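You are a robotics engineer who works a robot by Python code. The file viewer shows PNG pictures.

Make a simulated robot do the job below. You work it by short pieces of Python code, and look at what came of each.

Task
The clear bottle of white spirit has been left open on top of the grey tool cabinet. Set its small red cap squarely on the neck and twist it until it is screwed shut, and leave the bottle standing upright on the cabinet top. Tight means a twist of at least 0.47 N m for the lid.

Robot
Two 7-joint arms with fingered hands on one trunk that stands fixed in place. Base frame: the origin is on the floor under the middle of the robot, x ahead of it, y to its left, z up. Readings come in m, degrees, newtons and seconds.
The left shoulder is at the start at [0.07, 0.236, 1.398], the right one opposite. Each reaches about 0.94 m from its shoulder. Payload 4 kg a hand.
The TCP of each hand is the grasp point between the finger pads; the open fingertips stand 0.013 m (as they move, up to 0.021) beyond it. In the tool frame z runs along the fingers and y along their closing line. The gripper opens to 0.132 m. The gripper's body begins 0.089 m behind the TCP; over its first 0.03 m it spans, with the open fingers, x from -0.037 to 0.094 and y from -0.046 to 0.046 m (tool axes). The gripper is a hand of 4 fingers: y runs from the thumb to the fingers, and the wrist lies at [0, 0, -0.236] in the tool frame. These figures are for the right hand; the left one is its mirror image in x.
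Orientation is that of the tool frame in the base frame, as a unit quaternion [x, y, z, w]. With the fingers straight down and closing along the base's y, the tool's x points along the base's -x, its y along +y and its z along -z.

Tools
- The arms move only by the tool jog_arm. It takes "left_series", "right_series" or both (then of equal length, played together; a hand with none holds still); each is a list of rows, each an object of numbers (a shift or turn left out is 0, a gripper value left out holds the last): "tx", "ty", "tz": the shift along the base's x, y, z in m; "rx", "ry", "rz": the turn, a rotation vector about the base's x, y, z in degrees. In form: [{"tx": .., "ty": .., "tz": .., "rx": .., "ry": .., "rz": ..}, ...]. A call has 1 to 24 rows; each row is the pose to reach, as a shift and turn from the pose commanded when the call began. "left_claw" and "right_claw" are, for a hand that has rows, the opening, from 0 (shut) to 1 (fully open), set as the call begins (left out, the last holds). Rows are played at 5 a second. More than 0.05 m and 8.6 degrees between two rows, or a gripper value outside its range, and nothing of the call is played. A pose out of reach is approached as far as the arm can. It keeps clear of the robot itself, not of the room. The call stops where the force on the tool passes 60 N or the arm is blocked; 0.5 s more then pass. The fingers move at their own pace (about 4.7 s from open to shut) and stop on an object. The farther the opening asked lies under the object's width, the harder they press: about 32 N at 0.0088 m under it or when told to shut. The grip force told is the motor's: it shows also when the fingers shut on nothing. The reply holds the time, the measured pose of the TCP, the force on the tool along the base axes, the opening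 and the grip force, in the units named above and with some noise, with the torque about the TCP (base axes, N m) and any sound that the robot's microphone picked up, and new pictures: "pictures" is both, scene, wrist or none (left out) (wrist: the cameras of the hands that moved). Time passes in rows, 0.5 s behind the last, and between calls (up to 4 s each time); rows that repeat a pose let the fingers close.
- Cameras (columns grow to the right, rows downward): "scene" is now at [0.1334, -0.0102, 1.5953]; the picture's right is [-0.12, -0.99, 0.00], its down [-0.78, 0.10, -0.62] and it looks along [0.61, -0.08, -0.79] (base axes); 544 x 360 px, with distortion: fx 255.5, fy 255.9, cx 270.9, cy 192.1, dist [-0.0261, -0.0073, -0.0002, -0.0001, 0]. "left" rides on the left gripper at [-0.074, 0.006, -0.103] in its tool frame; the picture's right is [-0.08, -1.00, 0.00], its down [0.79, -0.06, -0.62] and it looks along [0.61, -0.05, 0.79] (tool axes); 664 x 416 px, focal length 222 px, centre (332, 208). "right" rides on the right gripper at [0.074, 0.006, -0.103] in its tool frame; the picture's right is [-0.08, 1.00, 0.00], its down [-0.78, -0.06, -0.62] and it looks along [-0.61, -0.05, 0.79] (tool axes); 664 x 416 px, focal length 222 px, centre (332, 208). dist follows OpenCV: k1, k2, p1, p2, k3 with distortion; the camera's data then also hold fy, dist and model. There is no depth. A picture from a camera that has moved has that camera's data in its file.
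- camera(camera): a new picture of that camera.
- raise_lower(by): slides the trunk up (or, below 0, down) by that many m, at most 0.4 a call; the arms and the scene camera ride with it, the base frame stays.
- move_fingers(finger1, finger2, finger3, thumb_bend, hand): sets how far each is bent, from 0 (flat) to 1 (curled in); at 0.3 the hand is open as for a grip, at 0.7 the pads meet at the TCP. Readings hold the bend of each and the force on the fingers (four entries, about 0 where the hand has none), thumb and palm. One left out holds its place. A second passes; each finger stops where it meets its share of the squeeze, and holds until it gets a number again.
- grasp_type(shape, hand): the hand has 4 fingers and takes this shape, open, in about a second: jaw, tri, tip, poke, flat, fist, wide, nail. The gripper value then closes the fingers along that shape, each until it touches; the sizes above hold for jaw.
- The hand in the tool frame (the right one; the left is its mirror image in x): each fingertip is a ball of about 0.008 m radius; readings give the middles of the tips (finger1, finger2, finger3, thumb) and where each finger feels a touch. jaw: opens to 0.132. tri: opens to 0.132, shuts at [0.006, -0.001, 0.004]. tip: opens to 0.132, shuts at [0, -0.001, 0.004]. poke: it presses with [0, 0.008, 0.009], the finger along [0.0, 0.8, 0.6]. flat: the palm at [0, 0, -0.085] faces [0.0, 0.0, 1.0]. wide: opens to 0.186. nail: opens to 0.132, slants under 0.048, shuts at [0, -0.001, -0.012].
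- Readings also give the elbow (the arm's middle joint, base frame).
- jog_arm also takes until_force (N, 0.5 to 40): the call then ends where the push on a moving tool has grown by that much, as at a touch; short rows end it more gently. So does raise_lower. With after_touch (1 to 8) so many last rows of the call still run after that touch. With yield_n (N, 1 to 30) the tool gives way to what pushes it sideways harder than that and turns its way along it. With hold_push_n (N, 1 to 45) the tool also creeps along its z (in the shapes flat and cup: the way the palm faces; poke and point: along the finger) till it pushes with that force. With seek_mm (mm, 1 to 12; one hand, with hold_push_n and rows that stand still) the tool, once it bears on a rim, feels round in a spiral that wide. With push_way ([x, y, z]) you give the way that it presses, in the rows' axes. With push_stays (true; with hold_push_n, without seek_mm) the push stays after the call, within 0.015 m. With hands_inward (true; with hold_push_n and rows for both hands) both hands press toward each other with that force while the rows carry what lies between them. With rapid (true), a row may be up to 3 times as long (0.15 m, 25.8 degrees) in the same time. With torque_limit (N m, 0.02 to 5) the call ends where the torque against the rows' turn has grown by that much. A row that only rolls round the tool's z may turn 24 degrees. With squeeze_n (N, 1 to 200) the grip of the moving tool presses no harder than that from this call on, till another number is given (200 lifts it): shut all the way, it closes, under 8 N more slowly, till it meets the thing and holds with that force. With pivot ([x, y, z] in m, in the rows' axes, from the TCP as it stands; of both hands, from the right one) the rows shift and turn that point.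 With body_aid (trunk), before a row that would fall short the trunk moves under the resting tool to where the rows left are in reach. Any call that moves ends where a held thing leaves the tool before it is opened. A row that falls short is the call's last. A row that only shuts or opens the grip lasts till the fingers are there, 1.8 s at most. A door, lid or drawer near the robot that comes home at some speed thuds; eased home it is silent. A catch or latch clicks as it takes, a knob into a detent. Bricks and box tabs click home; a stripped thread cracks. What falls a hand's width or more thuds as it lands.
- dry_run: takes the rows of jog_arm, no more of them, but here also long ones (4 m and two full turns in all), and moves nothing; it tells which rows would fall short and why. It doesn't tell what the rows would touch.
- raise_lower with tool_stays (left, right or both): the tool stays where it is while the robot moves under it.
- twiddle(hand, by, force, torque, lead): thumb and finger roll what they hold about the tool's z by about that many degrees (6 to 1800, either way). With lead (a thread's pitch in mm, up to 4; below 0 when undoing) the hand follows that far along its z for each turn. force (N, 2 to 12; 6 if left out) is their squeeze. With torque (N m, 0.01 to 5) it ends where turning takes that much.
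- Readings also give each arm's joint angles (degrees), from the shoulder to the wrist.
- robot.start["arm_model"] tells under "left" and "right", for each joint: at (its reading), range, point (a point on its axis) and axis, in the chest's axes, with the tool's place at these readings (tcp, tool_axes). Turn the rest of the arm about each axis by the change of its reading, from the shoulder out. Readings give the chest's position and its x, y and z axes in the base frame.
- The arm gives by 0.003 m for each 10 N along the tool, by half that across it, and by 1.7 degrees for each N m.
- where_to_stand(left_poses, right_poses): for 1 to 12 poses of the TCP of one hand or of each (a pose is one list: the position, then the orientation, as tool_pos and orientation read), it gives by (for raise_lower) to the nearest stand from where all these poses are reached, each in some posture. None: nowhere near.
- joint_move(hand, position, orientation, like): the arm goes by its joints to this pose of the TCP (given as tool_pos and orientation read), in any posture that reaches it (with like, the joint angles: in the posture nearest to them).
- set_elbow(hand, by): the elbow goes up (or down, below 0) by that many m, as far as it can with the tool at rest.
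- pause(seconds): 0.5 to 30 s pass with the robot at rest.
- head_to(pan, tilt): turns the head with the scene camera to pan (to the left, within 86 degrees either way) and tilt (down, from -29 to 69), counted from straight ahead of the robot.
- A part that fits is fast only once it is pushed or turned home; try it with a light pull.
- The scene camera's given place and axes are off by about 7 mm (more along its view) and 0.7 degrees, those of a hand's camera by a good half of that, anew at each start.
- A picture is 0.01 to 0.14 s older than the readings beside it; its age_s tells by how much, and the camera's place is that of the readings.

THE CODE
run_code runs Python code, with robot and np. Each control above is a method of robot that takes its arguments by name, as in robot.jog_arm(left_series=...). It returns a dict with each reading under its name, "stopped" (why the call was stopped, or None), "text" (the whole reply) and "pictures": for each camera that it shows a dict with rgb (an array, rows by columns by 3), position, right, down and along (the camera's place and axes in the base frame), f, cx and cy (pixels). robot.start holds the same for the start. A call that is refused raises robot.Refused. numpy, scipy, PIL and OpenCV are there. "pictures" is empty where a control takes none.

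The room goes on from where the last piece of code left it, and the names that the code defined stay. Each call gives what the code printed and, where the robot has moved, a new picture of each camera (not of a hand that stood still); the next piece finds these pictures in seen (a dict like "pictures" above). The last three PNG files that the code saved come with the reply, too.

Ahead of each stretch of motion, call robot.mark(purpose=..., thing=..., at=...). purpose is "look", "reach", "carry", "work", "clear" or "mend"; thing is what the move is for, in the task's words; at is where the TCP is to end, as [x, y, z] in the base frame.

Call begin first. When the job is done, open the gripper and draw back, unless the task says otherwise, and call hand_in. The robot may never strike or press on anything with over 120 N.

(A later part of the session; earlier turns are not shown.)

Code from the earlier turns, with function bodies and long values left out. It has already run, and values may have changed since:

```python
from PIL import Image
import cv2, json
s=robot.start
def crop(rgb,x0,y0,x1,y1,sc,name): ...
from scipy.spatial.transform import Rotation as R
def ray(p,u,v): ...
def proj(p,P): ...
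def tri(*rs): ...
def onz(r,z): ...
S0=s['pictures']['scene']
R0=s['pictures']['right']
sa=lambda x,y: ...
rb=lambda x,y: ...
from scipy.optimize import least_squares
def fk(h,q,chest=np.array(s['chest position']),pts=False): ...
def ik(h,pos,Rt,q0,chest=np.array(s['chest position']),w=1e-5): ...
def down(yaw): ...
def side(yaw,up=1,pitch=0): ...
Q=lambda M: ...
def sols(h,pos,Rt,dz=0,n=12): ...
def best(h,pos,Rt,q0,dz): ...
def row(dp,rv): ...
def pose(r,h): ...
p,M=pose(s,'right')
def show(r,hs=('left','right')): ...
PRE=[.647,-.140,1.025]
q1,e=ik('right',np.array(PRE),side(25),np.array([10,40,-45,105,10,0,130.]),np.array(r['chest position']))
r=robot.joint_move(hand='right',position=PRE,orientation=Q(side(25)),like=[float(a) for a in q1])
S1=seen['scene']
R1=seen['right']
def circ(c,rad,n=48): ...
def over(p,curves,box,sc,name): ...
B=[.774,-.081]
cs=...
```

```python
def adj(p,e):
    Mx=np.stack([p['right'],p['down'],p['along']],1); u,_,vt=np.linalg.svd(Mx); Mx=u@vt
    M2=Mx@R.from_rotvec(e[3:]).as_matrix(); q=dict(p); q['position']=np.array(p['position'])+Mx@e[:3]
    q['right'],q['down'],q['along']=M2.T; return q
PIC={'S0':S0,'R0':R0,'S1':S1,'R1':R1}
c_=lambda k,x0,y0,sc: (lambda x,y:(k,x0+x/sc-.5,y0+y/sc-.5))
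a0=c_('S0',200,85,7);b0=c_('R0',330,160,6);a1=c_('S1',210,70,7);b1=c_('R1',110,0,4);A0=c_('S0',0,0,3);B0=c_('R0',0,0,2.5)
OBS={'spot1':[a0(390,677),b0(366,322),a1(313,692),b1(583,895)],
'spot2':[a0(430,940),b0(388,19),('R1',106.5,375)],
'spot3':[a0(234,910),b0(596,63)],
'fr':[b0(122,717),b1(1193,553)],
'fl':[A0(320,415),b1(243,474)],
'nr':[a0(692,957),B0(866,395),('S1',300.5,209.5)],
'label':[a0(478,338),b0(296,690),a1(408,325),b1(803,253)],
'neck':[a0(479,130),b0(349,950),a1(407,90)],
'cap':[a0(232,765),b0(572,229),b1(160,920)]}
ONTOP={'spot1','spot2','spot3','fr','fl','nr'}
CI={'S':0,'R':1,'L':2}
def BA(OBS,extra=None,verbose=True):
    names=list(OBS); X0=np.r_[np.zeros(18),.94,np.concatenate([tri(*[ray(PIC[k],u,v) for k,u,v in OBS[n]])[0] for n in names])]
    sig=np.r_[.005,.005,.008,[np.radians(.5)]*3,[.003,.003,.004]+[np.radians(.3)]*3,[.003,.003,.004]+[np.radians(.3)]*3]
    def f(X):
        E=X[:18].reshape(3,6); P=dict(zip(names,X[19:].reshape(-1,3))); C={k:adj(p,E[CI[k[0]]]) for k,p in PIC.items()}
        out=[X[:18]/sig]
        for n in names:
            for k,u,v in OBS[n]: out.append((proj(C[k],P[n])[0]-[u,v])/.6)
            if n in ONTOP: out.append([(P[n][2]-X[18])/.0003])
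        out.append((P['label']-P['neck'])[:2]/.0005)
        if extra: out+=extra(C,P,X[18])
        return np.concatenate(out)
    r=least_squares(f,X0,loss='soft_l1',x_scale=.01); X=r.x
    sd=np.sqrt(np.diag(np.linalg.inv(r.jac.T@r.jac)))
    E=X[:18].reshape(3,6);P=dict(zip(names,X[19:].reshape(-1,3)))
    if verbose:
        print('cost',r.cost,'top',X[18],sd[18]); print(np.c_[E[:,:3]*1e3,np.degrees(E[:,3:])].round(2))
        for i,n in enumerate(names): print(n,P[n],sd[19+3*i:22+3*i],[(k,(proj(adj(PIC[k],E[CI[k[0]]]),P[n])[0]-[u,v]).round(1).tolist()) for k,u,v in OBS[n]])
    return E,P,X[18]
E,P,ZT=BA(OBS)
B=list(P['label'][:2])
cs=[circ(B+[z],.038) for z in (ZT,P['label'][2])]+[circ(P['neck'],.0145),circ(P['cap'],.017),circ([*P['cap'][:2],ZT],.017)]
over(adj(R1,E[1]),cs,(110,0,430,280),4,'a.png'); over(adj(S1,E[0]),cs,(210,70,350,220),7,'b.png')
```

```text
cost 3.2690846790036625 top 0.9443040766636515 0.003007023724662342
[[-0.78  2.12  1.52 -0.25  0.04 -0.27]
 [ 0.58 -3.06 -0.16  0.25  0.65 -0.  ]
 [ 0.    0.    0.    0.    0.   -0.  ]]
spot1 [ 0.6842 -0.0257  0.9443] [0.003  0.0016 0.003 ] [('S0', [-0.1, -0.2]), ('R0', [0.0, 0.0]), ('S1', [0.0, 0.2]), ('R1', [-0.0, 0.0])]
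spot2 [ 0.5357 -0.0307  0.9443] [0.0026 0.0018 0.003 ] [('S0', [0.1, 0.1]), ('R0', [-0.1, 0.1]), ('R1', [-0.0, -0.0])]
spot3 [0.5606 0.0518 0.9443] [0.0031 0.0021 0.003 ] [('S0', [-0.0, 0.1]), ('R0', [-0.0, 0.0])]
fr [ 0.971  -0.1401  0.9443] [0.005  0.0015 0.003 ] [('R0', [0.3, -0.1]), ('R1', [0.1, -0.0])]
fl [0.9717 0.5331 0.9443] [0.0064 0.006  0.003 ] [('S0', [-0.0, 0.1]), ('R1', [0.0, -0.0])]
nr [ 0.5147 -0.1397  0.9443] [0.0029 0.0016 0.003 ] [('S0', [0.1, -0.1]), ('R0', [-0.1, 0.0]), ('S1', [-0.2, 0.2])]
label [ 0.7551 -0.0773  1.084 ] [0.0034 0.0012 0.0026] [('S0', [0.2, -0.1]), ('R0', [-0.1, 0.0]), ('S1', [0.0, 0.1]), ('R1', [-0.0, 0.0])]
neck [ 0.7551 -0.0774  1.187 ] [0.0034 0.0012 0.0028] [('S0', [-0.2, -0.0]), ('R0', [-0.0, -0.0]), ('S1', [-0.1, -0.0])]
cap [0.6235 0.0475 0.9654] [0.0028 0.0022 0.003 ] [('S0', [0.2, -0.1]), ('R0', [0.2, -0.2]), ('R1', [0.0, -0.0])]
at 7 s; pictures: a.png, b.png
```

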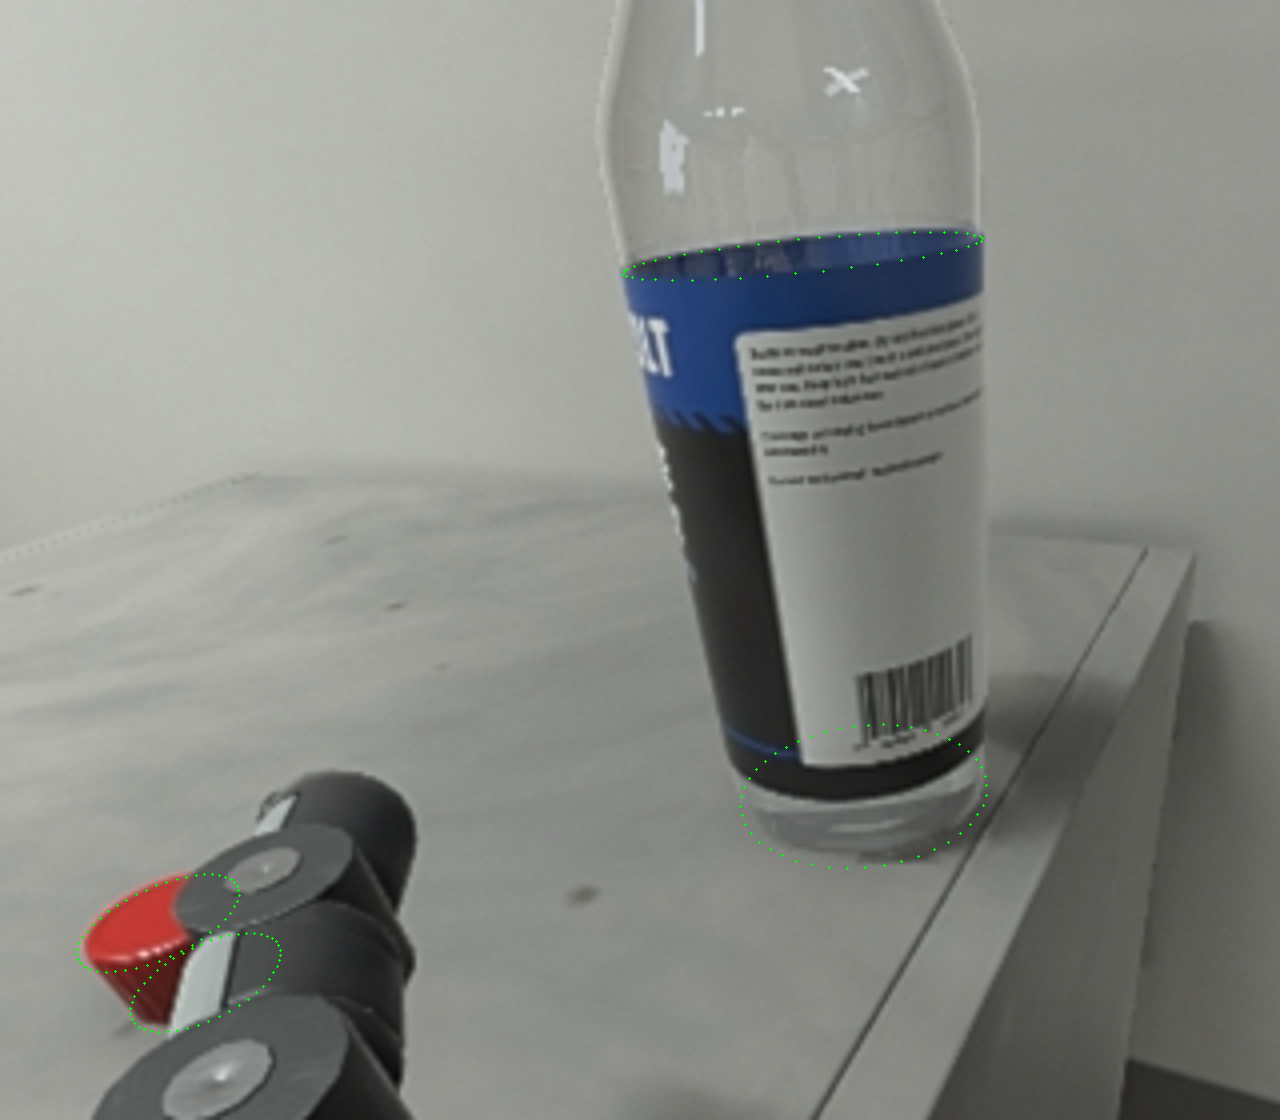

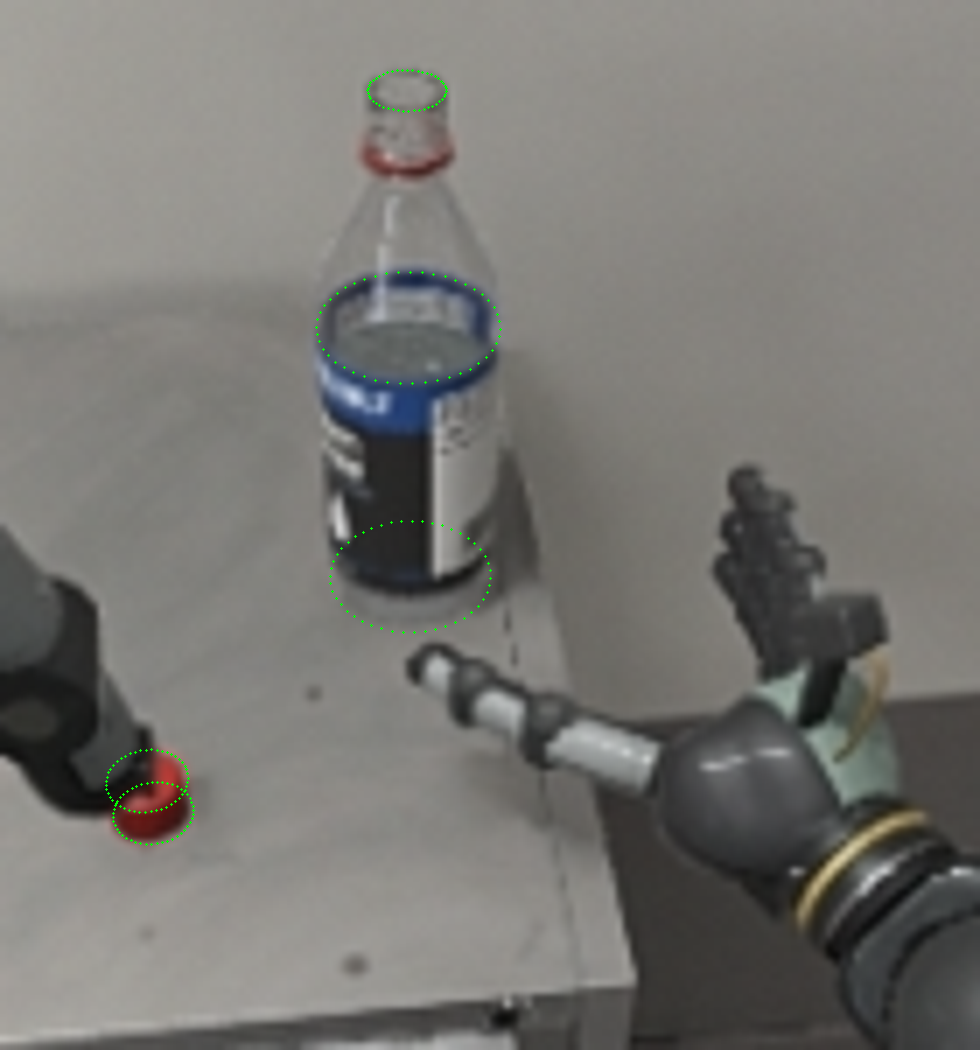

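```python
CMD={'right':(np.array(PRE),side(25)),'left':(np.array([.323,.095,1.3265]),down(0))}
def prof(n,ramp=.25):
    t=(np.arange(n)+.5)/n; v=np.minimum(1,np.minimum(t,1-t)/ramp); return np.cumsum(v)/v.sum()
def bez(pts,a):
    pts=[np.array(p,float) for p in pts]
    while len(pts)>1: pts=[(1-a)*p+a*q for p,q in zip(pts[:-1],pts[1:])]
    return pts[0]
def path(h,goal,rv=(0,0,0),n=10,via=(),ramp=.25):
    p0=CMD[h][0]; return [row(bez([p0,*via,goal],a)-p0,np.array(rv)*a) for a in prof(n,ramp)]
def jog(**kw):
    r=robot.jog_arm(**kw)
    for h in ('left','right'):
        if h+'_series' in kw:
            l=kw[h+'_series'][-1]; p,M=CMD[h]
            CMD[h]=(p+[l.get(k,0) for k in('tx','ty','tz')],R.from_rotvec([l.get(k,0) for k in('rx','ry','rz')],degrees=True).as_matrix()@M)
            if r['stopped'] or 'hold_push_n' in kw or 'yield_n' in kw: CMD[h]=pose(r,h)
    return r
zr=side(25)[:,2]
G=np.array([.7551,-.0773,1.04])+.022*zr
LH=[.6235,.0475,1.025]
Ls=path('left',LH,(0,0,150),24,via=[[.58,.08,1.22]]); Rs=path('right',G,n=24,via=[G-.11*zr])
print(robot.dry_run(left_series=Ls,right_series=Rs)['text'])
robot.mark(purpose='reach',thing='bottle of white spirit (right hand) and its red cap (left hand)',at=[float(x) for x in G])
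r=jog(left_series=Ls,right_series=Rs,left_claw=.45); show(r)
```

```text
every row is in reach
left fingertips at the last pose, as now bent (base frame): [[0.565, -0.004, 1.02], [0.585, -0.016, 1.02], [0.605, -0.027, 1.02], [0.66, 0.114, 1.021]]
right fingertips at the last pose, as now bent (base frame): [[0.811, -0.133, 1.063], [0.811, -0.133, 1.04], [0.811, -0.133, 1.017], [0.747, 0.002, 1.04]]
t 12.3 stopped None
left_tool_pos: [0.6217, 0.0487, 1.0263]
left_orientation: [0.965, -0.261, -0.002, -0.001]
left_force: [1.0, 1.2, -0.1]
left_wrist_torque: [-0.02, 0.02, -0.01]
left_grip_width: 0.0596
left_finger_force: 0.0
left_shape: jaw
left_bend: [0.52, 0.52, 0.52, 0.52]
left_finger forces: [0.0, 0.0, 0.1, 0.0, 0.0, 0.1]
left_fingertips: [[-0.0226, 0.0378, 0.005], [-0.0006, 0.0381, 0.0046], [0.0231, 0.0384, 0.0054], [-0.0006, -0.0398, 0.0035]]
left_joint angles: [104.9, 5.2, -118.7, 68.2, -69.8, 23.6, 33.3]
left_elbow: [0.41, 0.24, 1.4147]
right_tool_pos: [0.7753, -0.0692, 1.0402]
right_orientation: [0.691, 0.153, 0.69, -0.154]
right_force: [-0.5, 0.2, 0.0]
right_wrist_torque: [0.01, -0.02, 0.05]
right_grip_width: 0.1319
right_finger_force: 0.0
right_shape: jaw
right_bend: [0.3, 0.3, 0.3, 0.3]
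right_finger forces: [0.1, 0.1, 0.0, 0.1, 0.1, 0.0]
right_fingertips: [[0.0235, 0.0748, 0.0046], [-0.0002, 0.0739, 0.0051], [-0.0224, 0.0738, 0.0047], [0.0001, -0.0744, 0.0037]]
right_joint angles: [28.1, 22.3, -42.1, 82.1, 7.3, -5.6, 124.0]
right_elbow: [0.2459, -0.3476, 1.0578]
left joints allow a turn about the tool's z of: [220.0, -140.0]
right joints allow a turn about the tool's z of: [80.0, -360.0]
chest position: [0.0051, -0.0021, 1.338]
at 12 s; pictures: scene, right, left
```

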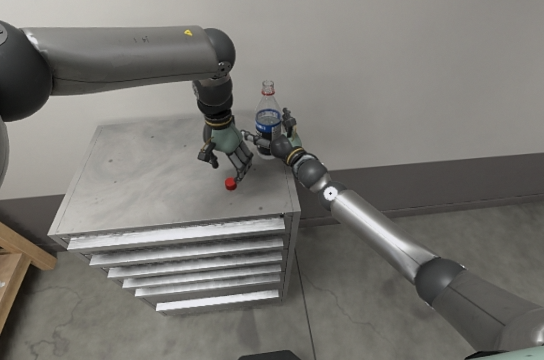

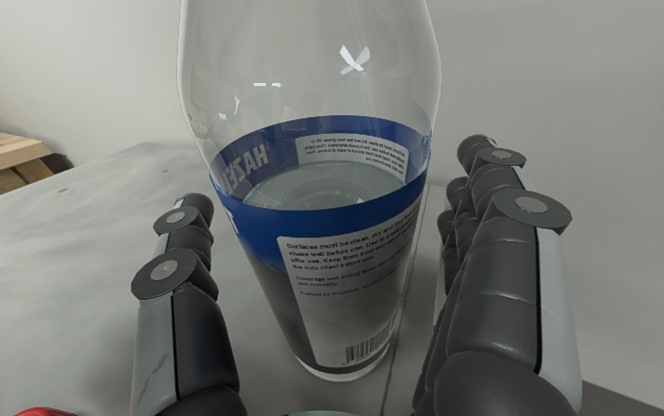

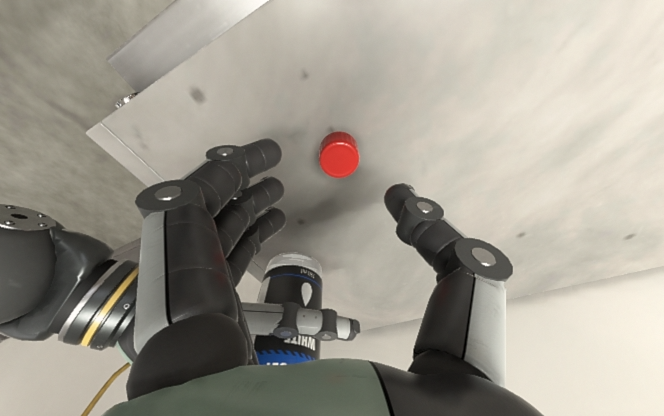

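```python
r2=r
PIC.update(S2=seen['scene'],R2=seen['right'],L2=seen['left'])
over(adj(PIC['L2'],E[2]),[circ(P['cap'],.016),circ([*P['cap'][:2],ZT],.016)]+[P[n][None] for n in ONTOP],(70,55,390,245),5,'a.png')
over(adj(PIC['R2'],E[1]),[circ(B+[z],.0378,90) for z in (ZT,P['label'][2])],(160,90,480,400),4,'b.png')
over(adj(PIC['S2'],E[0]),[circ(P['cap'],.016)]+[pose(r,h)[0]+np.array(r[h+'_fingertips'])@pose(r,h)[1].T for h in('left','right')],(185,70,325,220),7,'c.png')
```

```text
at 12 s; pictures: a.png, b.png, c.png
```

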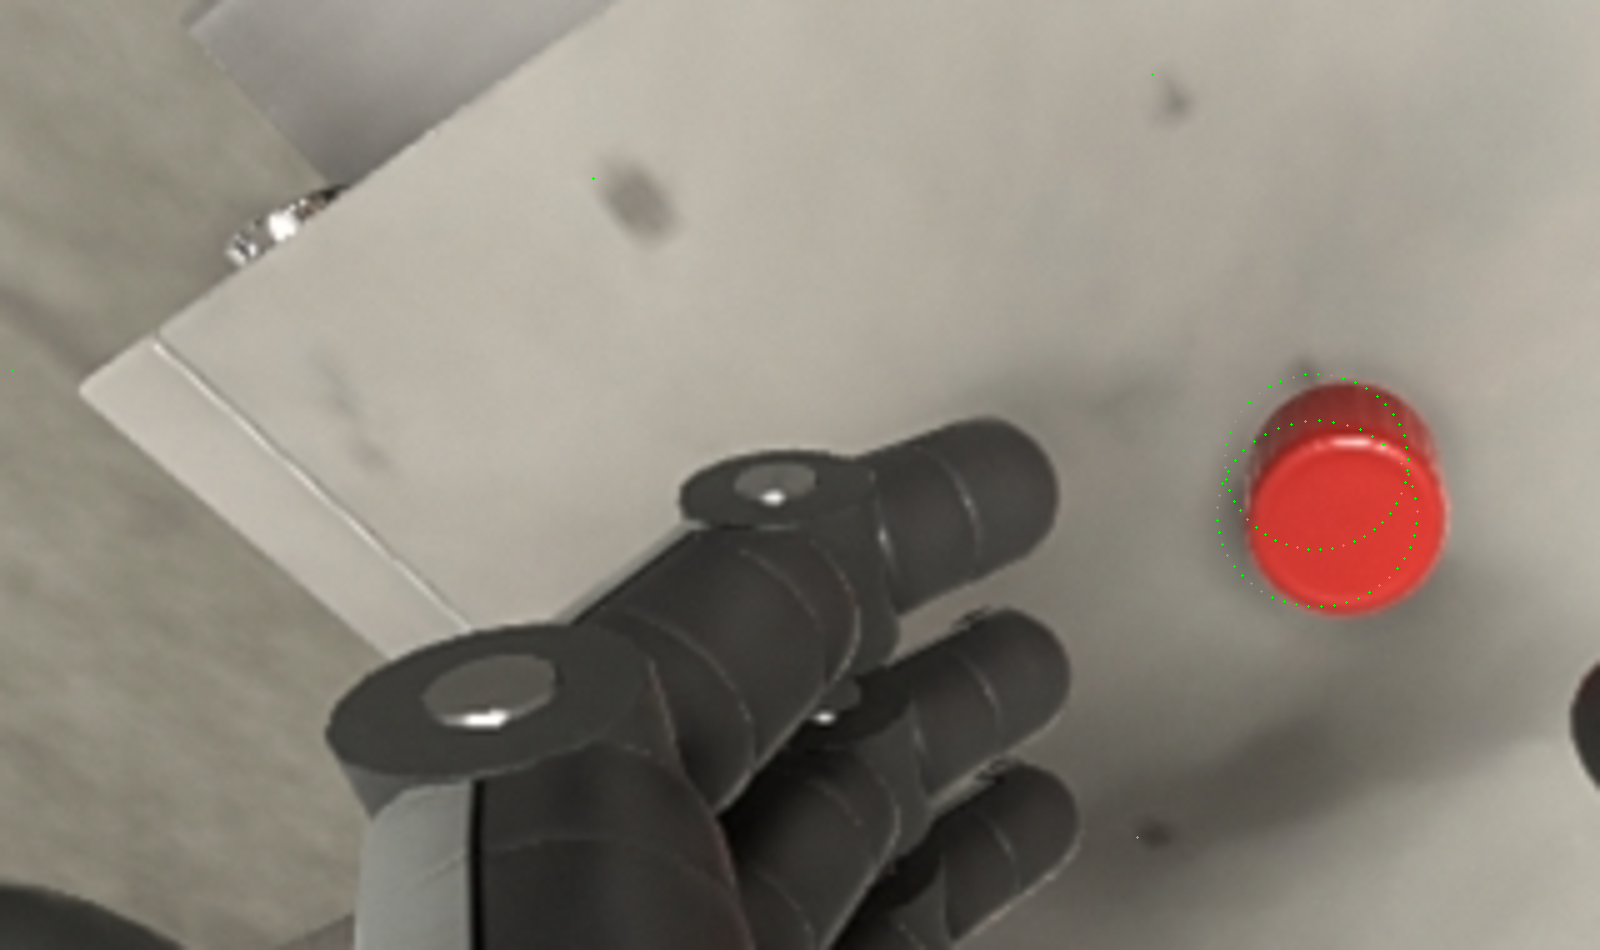

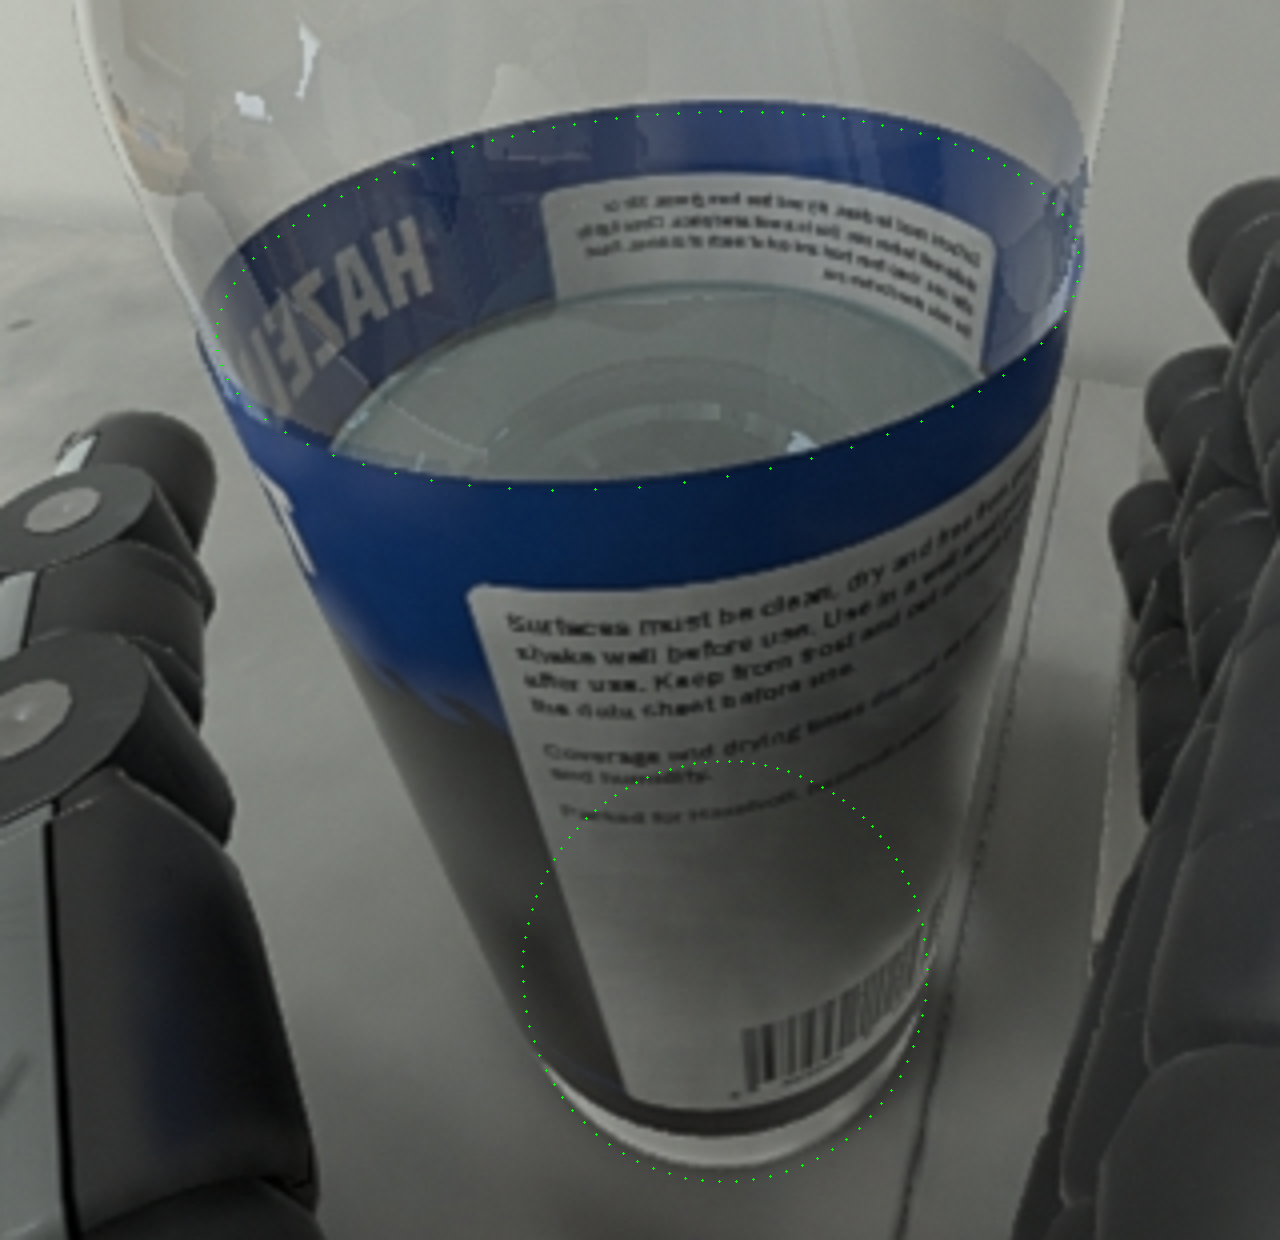

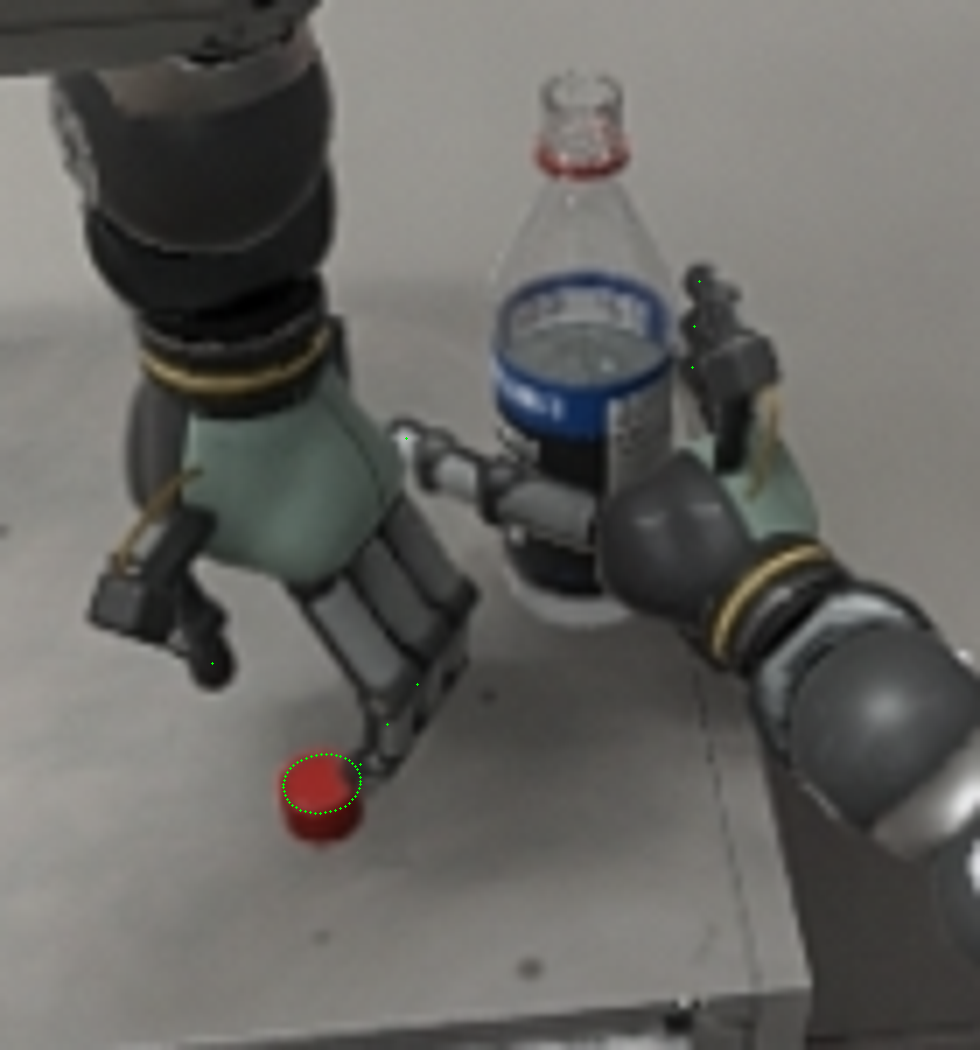

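```python
l2=c_('L2',70,55,5); b2=c_('R2',160,90,4); a2=c_('S2',185,70,7)
OBS['spot1']+=[l2(1155,833),a2(488,695)];OBS['spot2']+=[l2(638,200),a2(530,968)];OBS['spot3']+=[l2(1174,102),a2(321,936)];OBS['nr']+=[l2(78,390)];OBS['cap']+=[l2(1347,524)]
def tips(r,h): p,M=pose(r,h); return p+np.array(r[h+'_fingertips'])@M.T
TL=tips(r2,'left');TR=tips(r2,'right')
SIL=[(l2(1058,492),TL[0],.008),(l2(985,417),TL[0],.008),(l2(1020,562),TL[0],.008),(l2(1070,675),TL[1],.008),(l2(1007,608),TL[1],.008),(l2(1079,820),TL[2],.008),(l2(1025,762),TL[2],.008),(l2(1571,715),TL[3],.009),
(b2(1190,250),TR[0],.008),(b2(1270,180),TR[0],.008),(b2(1145,408),TR[1],.008),(b2(1210,348),TR[1],.008),(b2(1110,530),TR[2],.008),(b2(216,478),TR[3],.009),(b2(135,411),TR[3],.009)]
LAB=[b2(720,100),b2(550,481),b2(205,320),b2(1085,230),b2(400,158),b2(900,423),b2(340,457),b2(950,133)]
def extra(C,P,zt):
    out=[]
    for (k,u,v),T,rad in SIL:
        o,d=ray(C[k],u,v); out.append([(np.linalg.norm(np.cross(T-o,d))-rad)/.0007])
    rr=np.array([np.linalg.norm((onz(ray(C[k],u,v),P['label'][2])-P['label'])[:2]) for k,u,v in LAB]); out.append((rr-rr.mean())/.001); out.append([(rr.mean()-.038)/.001])
    out.append((proj(C['S2'],TL[3])[0]-a2(212,667)[1:])/.7);out.append((proj(C['S2'],TR[3])[0]-a2(405,438)[1:])/.7);out.append((proj(C['S2'],TR[0])[0]-a2(700,279)[1:])/.7)
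    return out
E,P,ZT=BA(OBS,extra)
C={k:adj(p,E[CI[k[0]]]) for k,p in PIC.items()}
print(np.concatenate(extra(C,P,ZT)).round(1))
over(C['L2'],[circ(P['cap'],.016),circ([*P['cap'][:2],ZT],.016),TL],(240,115,430,245),7,'a.png')
p,M=pose(r2,'right');print('bottle in right tool',M.T@(P['label']-p))
p,M=pose(r2,'left');print('cap in left tool',M.T@(P['cap']-p))
```

```text
cost 12.50866941406503 top 0.9396402175677274 0.0008213469797942691
[[-0.94  1.07  6.36 -0.23 -0.04 -0.33]
 [ 3.57 -2.9   6.35  0.16  0.48  0.05]
 [ 0.09  1.23 -0.9   0.04 -0.02  0.16]]
spot1 [ 0.6894 -0.025   0.9396] [0.0009 0.0006 0.0008] [('S0', [-0.0, -0.1]), ('R0', [-0.0, 0.1]), ('S1', [0.1, 0.2]), ('R1', [-0.1, 0.0]), ('L2', [0.0, 0.2]), ('S2', [0.1, 0.1])]
spot2 [ 0.5406 -0.03    0.9396] [0.0007 0.0006 0.0008] [('S0', [0.0, 0.1]), ('R0', [-0.3, -0.0]), ('R1', [-0.1, -0.1]), ('L2', [0.1, 0.1]), ('S2', [0.1, 0.1])]
spot3 [0.5657 0.0522 0.9397] [0.0007 0.0007 0.0009] [('S0', [0.1, 0.0]), ('R0', [-0.3, -0.0]), ('L2', [0.1, -0.0]), ('S2', [0.2, 0.1])]
fr [ 0.9754 -0.1395  0.9396] [0.0031 0.0012 0.0009] [('R0', [0.4, -0.3]), ('R1', [0.2, -0.2])]
fl [0.9771 0.536  0.9396] [0.0036 0.0045 0.0009] [('S0', [-0.1, 0.1]), ('R1', [0.1, 0.0])]
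nr [ 0.5203 -0.1395  0.9397] [0.0009 0.0012 0.0009] [('S0', [0.0, -0.2]), ('R0', [-0.6, 0.3]), ('S1', [-0.3, 0.1]), ('L2', [0.0, -0.2])]
label [ 0.7619 -0.0764  1.0798] [0.0016 0.0008 0.0009] [('S0', [0.1, -0.4]), ('R0', [-0.1, 0.6]), ('S1', [-0.1, -0.1]), ('R1', [-0.1, -0.8])]
neck [ 0.7618 -0.0765  1.1819] [0.0017 0.0008 0.0014] [('S0', [-0.3, 0.1]), ('R0', [-0.3, 0.2]), ('S1', [-0.2, 0.2])]
cap [0.6295 0.0502 0.96  ] [0.0007 0.0007 0.001 ] [('S0', [-0.3, -0.1]), ('R0', [0.8, -0.1]), ('R1', [0.3, -0.4]), ('L2', [-0.4, -0.3])]
[-0.1  0.5 -0.7  0.3 -0.2  0.4  0.   0.5  1.1 -1.1 -0.4 -0.5 -0.1 -0.8
  0.8  0.7 -0.4 -0.2  0.2  0.2 -0.   0.  -0.6  1.1  0.  -0.5  0.7  0.1
  0.6  0.3]
bottle in right tool [ 0.0396  0.0008 -0.0153]
cap in left tool [ 0.0063 -0.0051  0.0663]
at 12 s; pictures: a.png
```

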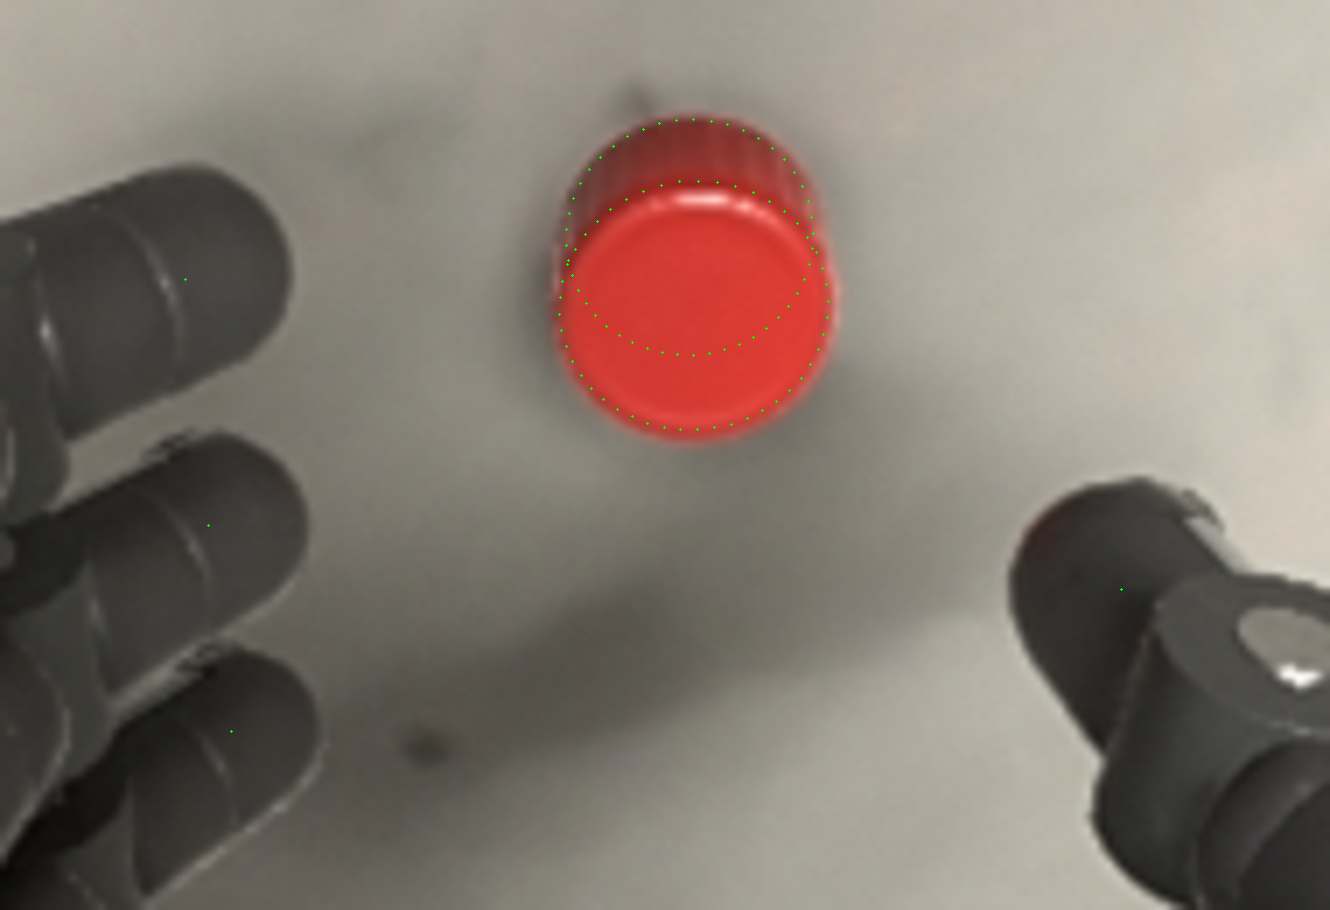

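```python
def camtool(r,h):
    p,M=pose(r,h);c=r['pictures'][h]; return M.T@(c['position']-p),M.T@np.stack([c['right'],c['down'],c['along']],1)
CT={h:camtool(s,h) for h in('left','right')}
def tcp_from_cam(c,h):
    M=np.stack([c['right'],c['down'],c['along']],1)@CT[h][1].T; return c['position']-M@CT[h][0],M
print(CT['left'][0],tcp_from_cam(PIC['L2'],'left')[0],CMD['left'][0])
CAP=np.array([.6297,.0502,.9552])+.001*down(150)[:,1]
robot.mark(purpose='reach',thing='red cap (left hand), while the right grips the bottle',at=[float(x) for x in CAP])
corr=.5*(CMD['left'][0]-tcp_from_cam(PIC['L2'],'left')[0])
Ls=path('left',CAP+corr,n=12,via=[CAP+[0,0,.045]]); Rs=path('right',G+.008*zr,n=4); Rs+= [Rs[-1]]*8
r=jog(left_series=Ls,right_series=Rs,right_claw=0,squeeze_n=25); show(r)
```

```text
[-0.0726  0.0049 -0.1043] [0.6181 0.0485 1.0259] [0.6235 0.0475 1.025 ]
t 15.2 stopped None
left_tool_pos: [0.6305, 0.0504, 0.9552]
left_orientation: [0.965, -0.261, -0.003, -0.002]
left_force: [-0.3, 0.3, 0.1]
left_wrist_torque: [0.0, 0.0, -0.02]
left_grip_width: 0.0596
left_finger_force: 0.1
left_shape: jaw
left_bend: [0.52, 0.52, 0.52, 0.52]
left_finger forces: [0.1, 0.0, 0.0, 0.0, 0.1, 0.0]
left_fingertips: [[-0.0226, 0.0378, 0.005], [-0.0006, 0.0381, 0.0046], [0.0231, 0.0384, 0.0054], [-0.0006, -0.0398, 0.0035]]
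left_joint angles: [97.4, 2.8, -121.5, 61.7, -65.4, 20.7, 31.2]
left_elbow: [0.4179, 0.2264, 1.3668]
right_tool_pos: [0.7831, -0.0644, 1.04]
right_orientation: [0.691, 0.152, 0.69, -0.154]
right_force: [-0.7, -0.3, 0.7]
right_wrist_torque: [0.01, -0.01, -0.01]
right_grip_width: 0.0687
right_finger_force: 0.1
right_shape: jaw
right_bend: [0.52, 0.52, 0.52, 0.48]
right_finger forces: [0.0, 0.0, 0.0, 0.0, 0.1, 0.0]
right_fingertips: [[0.0227, 0.0375, 0.0056], [0.0004, 0.0376, 0.0047], [-0.0229, 0.0386, 0.005], [0.0001, -0.0473, 0.0047]]
right_joint angles: [29.2, 21.2, -42.1, 80.2, 7.0, -5.2, 123.8]
right_elbow: [0.2507, -0.3402, 1.0569]
left joints allow a turn about the tool's z of: [220.0, -150.0]
right joints allow a turn about the tool's z of: [80.0, -360.0]
chest position: [0.0052, -0.0021, 1.338]
at 15 s; pictures: scene, right, left
```

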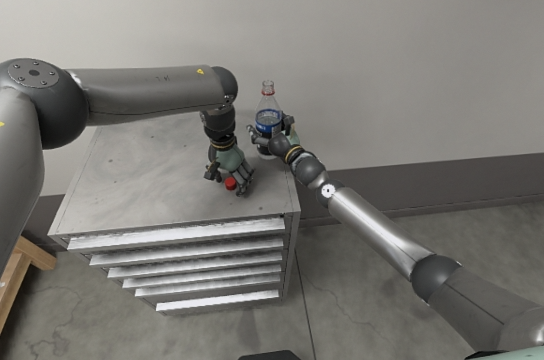

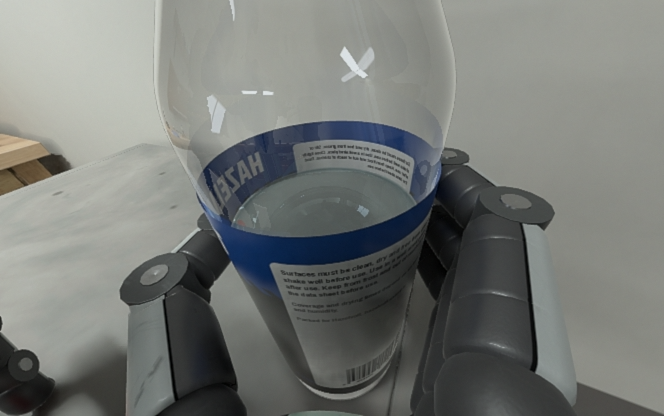

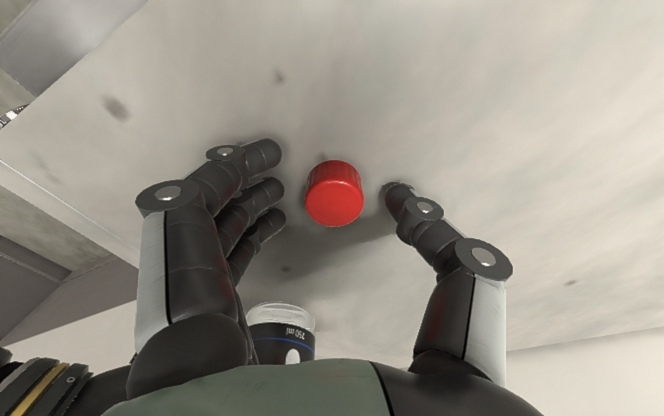

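```python
r3=r; PIC['L3']=seen['left']
# left camera in the tool frame, as calibrated on the fingertips
p,M=pose(r2,'left'); c=C['L2']
LT=dict(c); LT['position']=M.T@(c['position']-p)
for k in('right','down','along'): LT[k]=M.T@c[k]
def lt(pic): q=dict(LT); q['rgb']=pic['rgb']; return q
def redmask(rgb):
    a=rgb.astype(float); return (a[...,0]-np.maximum(a[...,1],a[...,2]))/(a.sum(2)/3+20)
def capfit(pic,z0,h=.0204):
    m=(redmask(pic['rgb'])>.45).astype(np.uint8); cn=max(cv2.findContours(m,cv2.RETR_EXTERNAL,cv2.CHAIN_APPROX_NONE)[0],key=len)[:,0].astype(float)
    def f(x):
        pts=proj(LT,np.r_[circ([x[0],x[1],z0+.001],x[2],90),circ([x[0],x[1],z0+h],x[2],90)]); hl=cv2.convexHull(pts.astype(np.float32))
        return np.array([cv2.pointPolygonTest(hl,(float(u),float(v)),True)-.5 for u,v in cn])
    r=least_squares(f,[.001,.001,.0165],diff_step=1e-2,x_scale=.001,loss='soft_l1'); return r.x,np.abs(r.fun).mean()
x,e=capfit(PIC['L3'],-.0048); print(x,e)
over(lt(PIC['L3']),[circ([x[0],x[1],-.0048],x[2]),circ([x[0],x[1],.0156],x[2]),np.array(r['left_fingertips'])],(240,125,430,255),7,'a.png')
print(LT['position'])
```

```text
[ 0.0005 -0.0003  0.0171] 0.8548470377775298
[-0.0753  0.007  -0.1053]
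at 15 s; pictures: a.png
```

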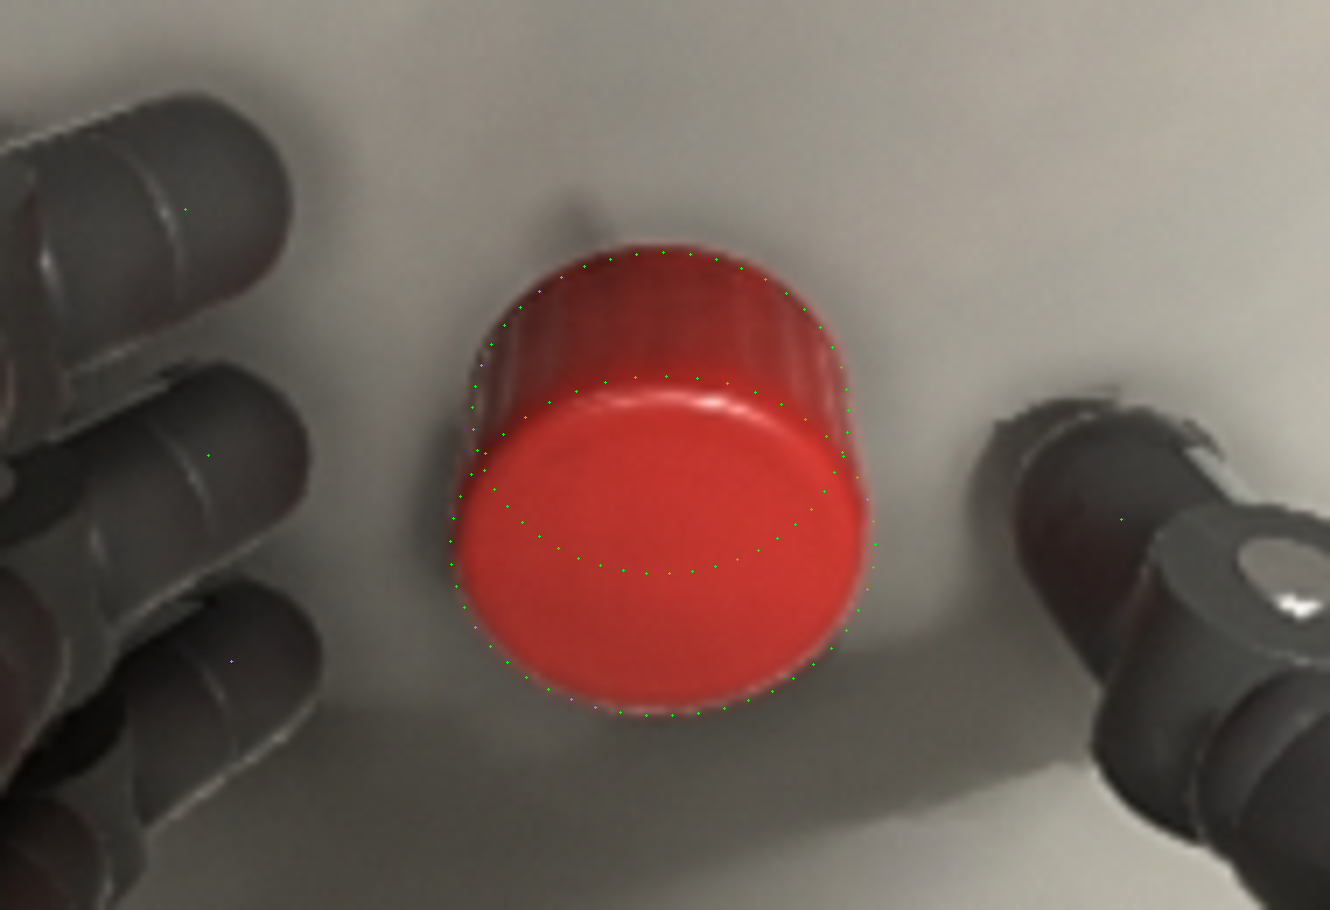

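```python
Z=row([0,0,0],[0,0,0])
r=jog(left_series=[Z],left_claw=0,squeeze_n=15); show(r)
```

```text
t 18.8 stopped None
left_tool_pos: [0.6305, 0.0503, 0.9555]
left_orientation: [0.965, -0.261, -0.002, -0.001]
left_force: [0.1, -0.2, 0.6]
left_mean force: [-0.06, 0.09, 0.2]
left_wrist_torque: [-0.01, 0.03, 0.02]
left_grip_width: 0.0181
left_finger_force: 13.0
left_shape: jaw
left_bend: [0.73, 0.59, 0.73, 0.63]
left_finger forces: [3.5, 8.3, 3.2, 0.1, 10.0, 0.1]
left_fingertips: [[-0.0222, 0.0034, 0.0028], [-0.0004, 0.0273, 0.0056], [0.023, 0.0023, 0.0034], [0.0003, -0.02, 0.0024]]
left_touch: [[-0.0166, 0.0039, 0.0007], [0.0015, 0.0211, 0.0051], [0.017, 0.0057, 0.0005], [-0.0014, -0.0129, 0.0041]]
left_joint angles: [97.4, 2.9, -121.5, 61.8, -65.4, 20.7, 31.3]
left_elbow: [0.4179, 0.2264, 1.3668]
right_tool_pos: [0.7834, -0.0645, 1.04]
right_orientation: [0.691, 0.151, 0.69, -0.153]
right_force: [0.7, -0.4, 0.2]
right_mean force: [0.85, -0.13, 0.18]
right_wrist_torque: [-0.02, -0.01, 0.02]
right_grip_width: 0.0415
right_finger_force: 25.3
right_shape: jaw
right_bend: [0.6, 0.6, 0.6, 0.55]
right_finger forces: [10.6, 10.7, 10.8, 0.0, 29.6, 0.0]
right_fingertips: [[0.0231, 0.0246, 0.005], [0.0001, 0.0248, 0.0054], [-0.0227, 0.0258, 0.0051], [0.0, -0.0315, 0.0021]]
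right_touch: [[0.0225, 0.036, -0.0193], [-0.0006, 0.0353, -0.019], [-0.0221, 0.036, -0.0191], [0.0001, -0.0316, -0.0189]]
right_joint angles: [29.2, 21.2, -42.1, 80.1, 7.0, -5.1, 123.9]
right_elbow: [0.2507, -0.3402, 1.0569]
left joints allow a turn about the tool's z of: [220.0, -150.0]
chest position: [0.0054, -0.0022, 1.338]
at 19 s; pictures: scene, right, left
```

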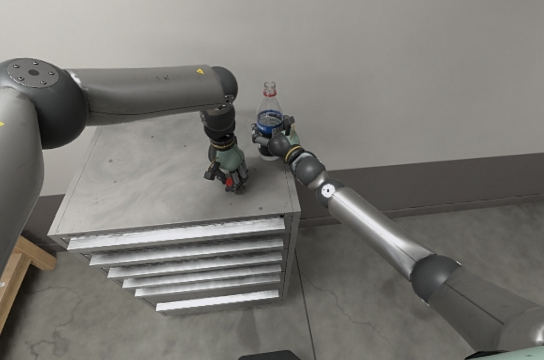

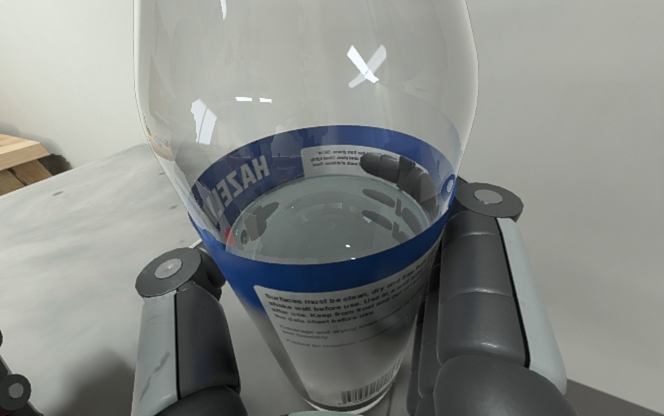

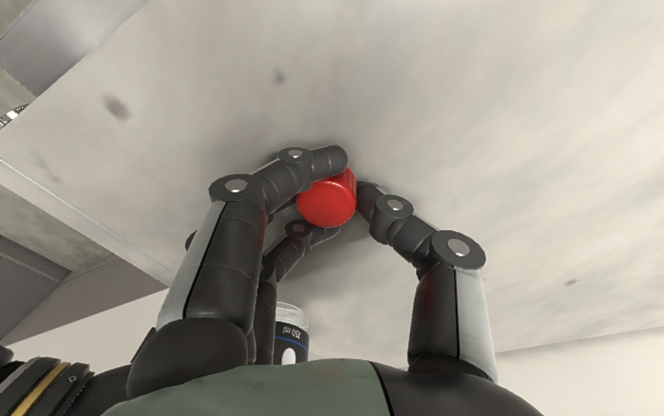

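```python
r4=r; PIC.update(L4=seen['left'],R4=seen['right'],S4=seen['scene'])
over(lt(PIC['L4']),[circ([0,.004,-.0045],.0167),circ([0,.004,.0156],.0167),np.array(r['left_fingertips'])],(260,130,400,255),8,'a.png')
Bn=np.array([.7619,-.0764,0])-.011*zr
over(adj(PIC['R4'],E[1]),[circ(Bn+[0,0,z],.038,90) for z in (ZT,P['label'][2])],(160,100,480,416),4,'b.png')
over(adj(PIC['S4'],E[0]),[circ(Bn+[0,0,z],.038) for z in (ZT,P['label'][2])]+[circ(Bn+[0,0,1.182],.0145)],(185,70,325,220),7,'c.png')
```

```text
at 19 s; pictures: a.png, b.png, c.png
```

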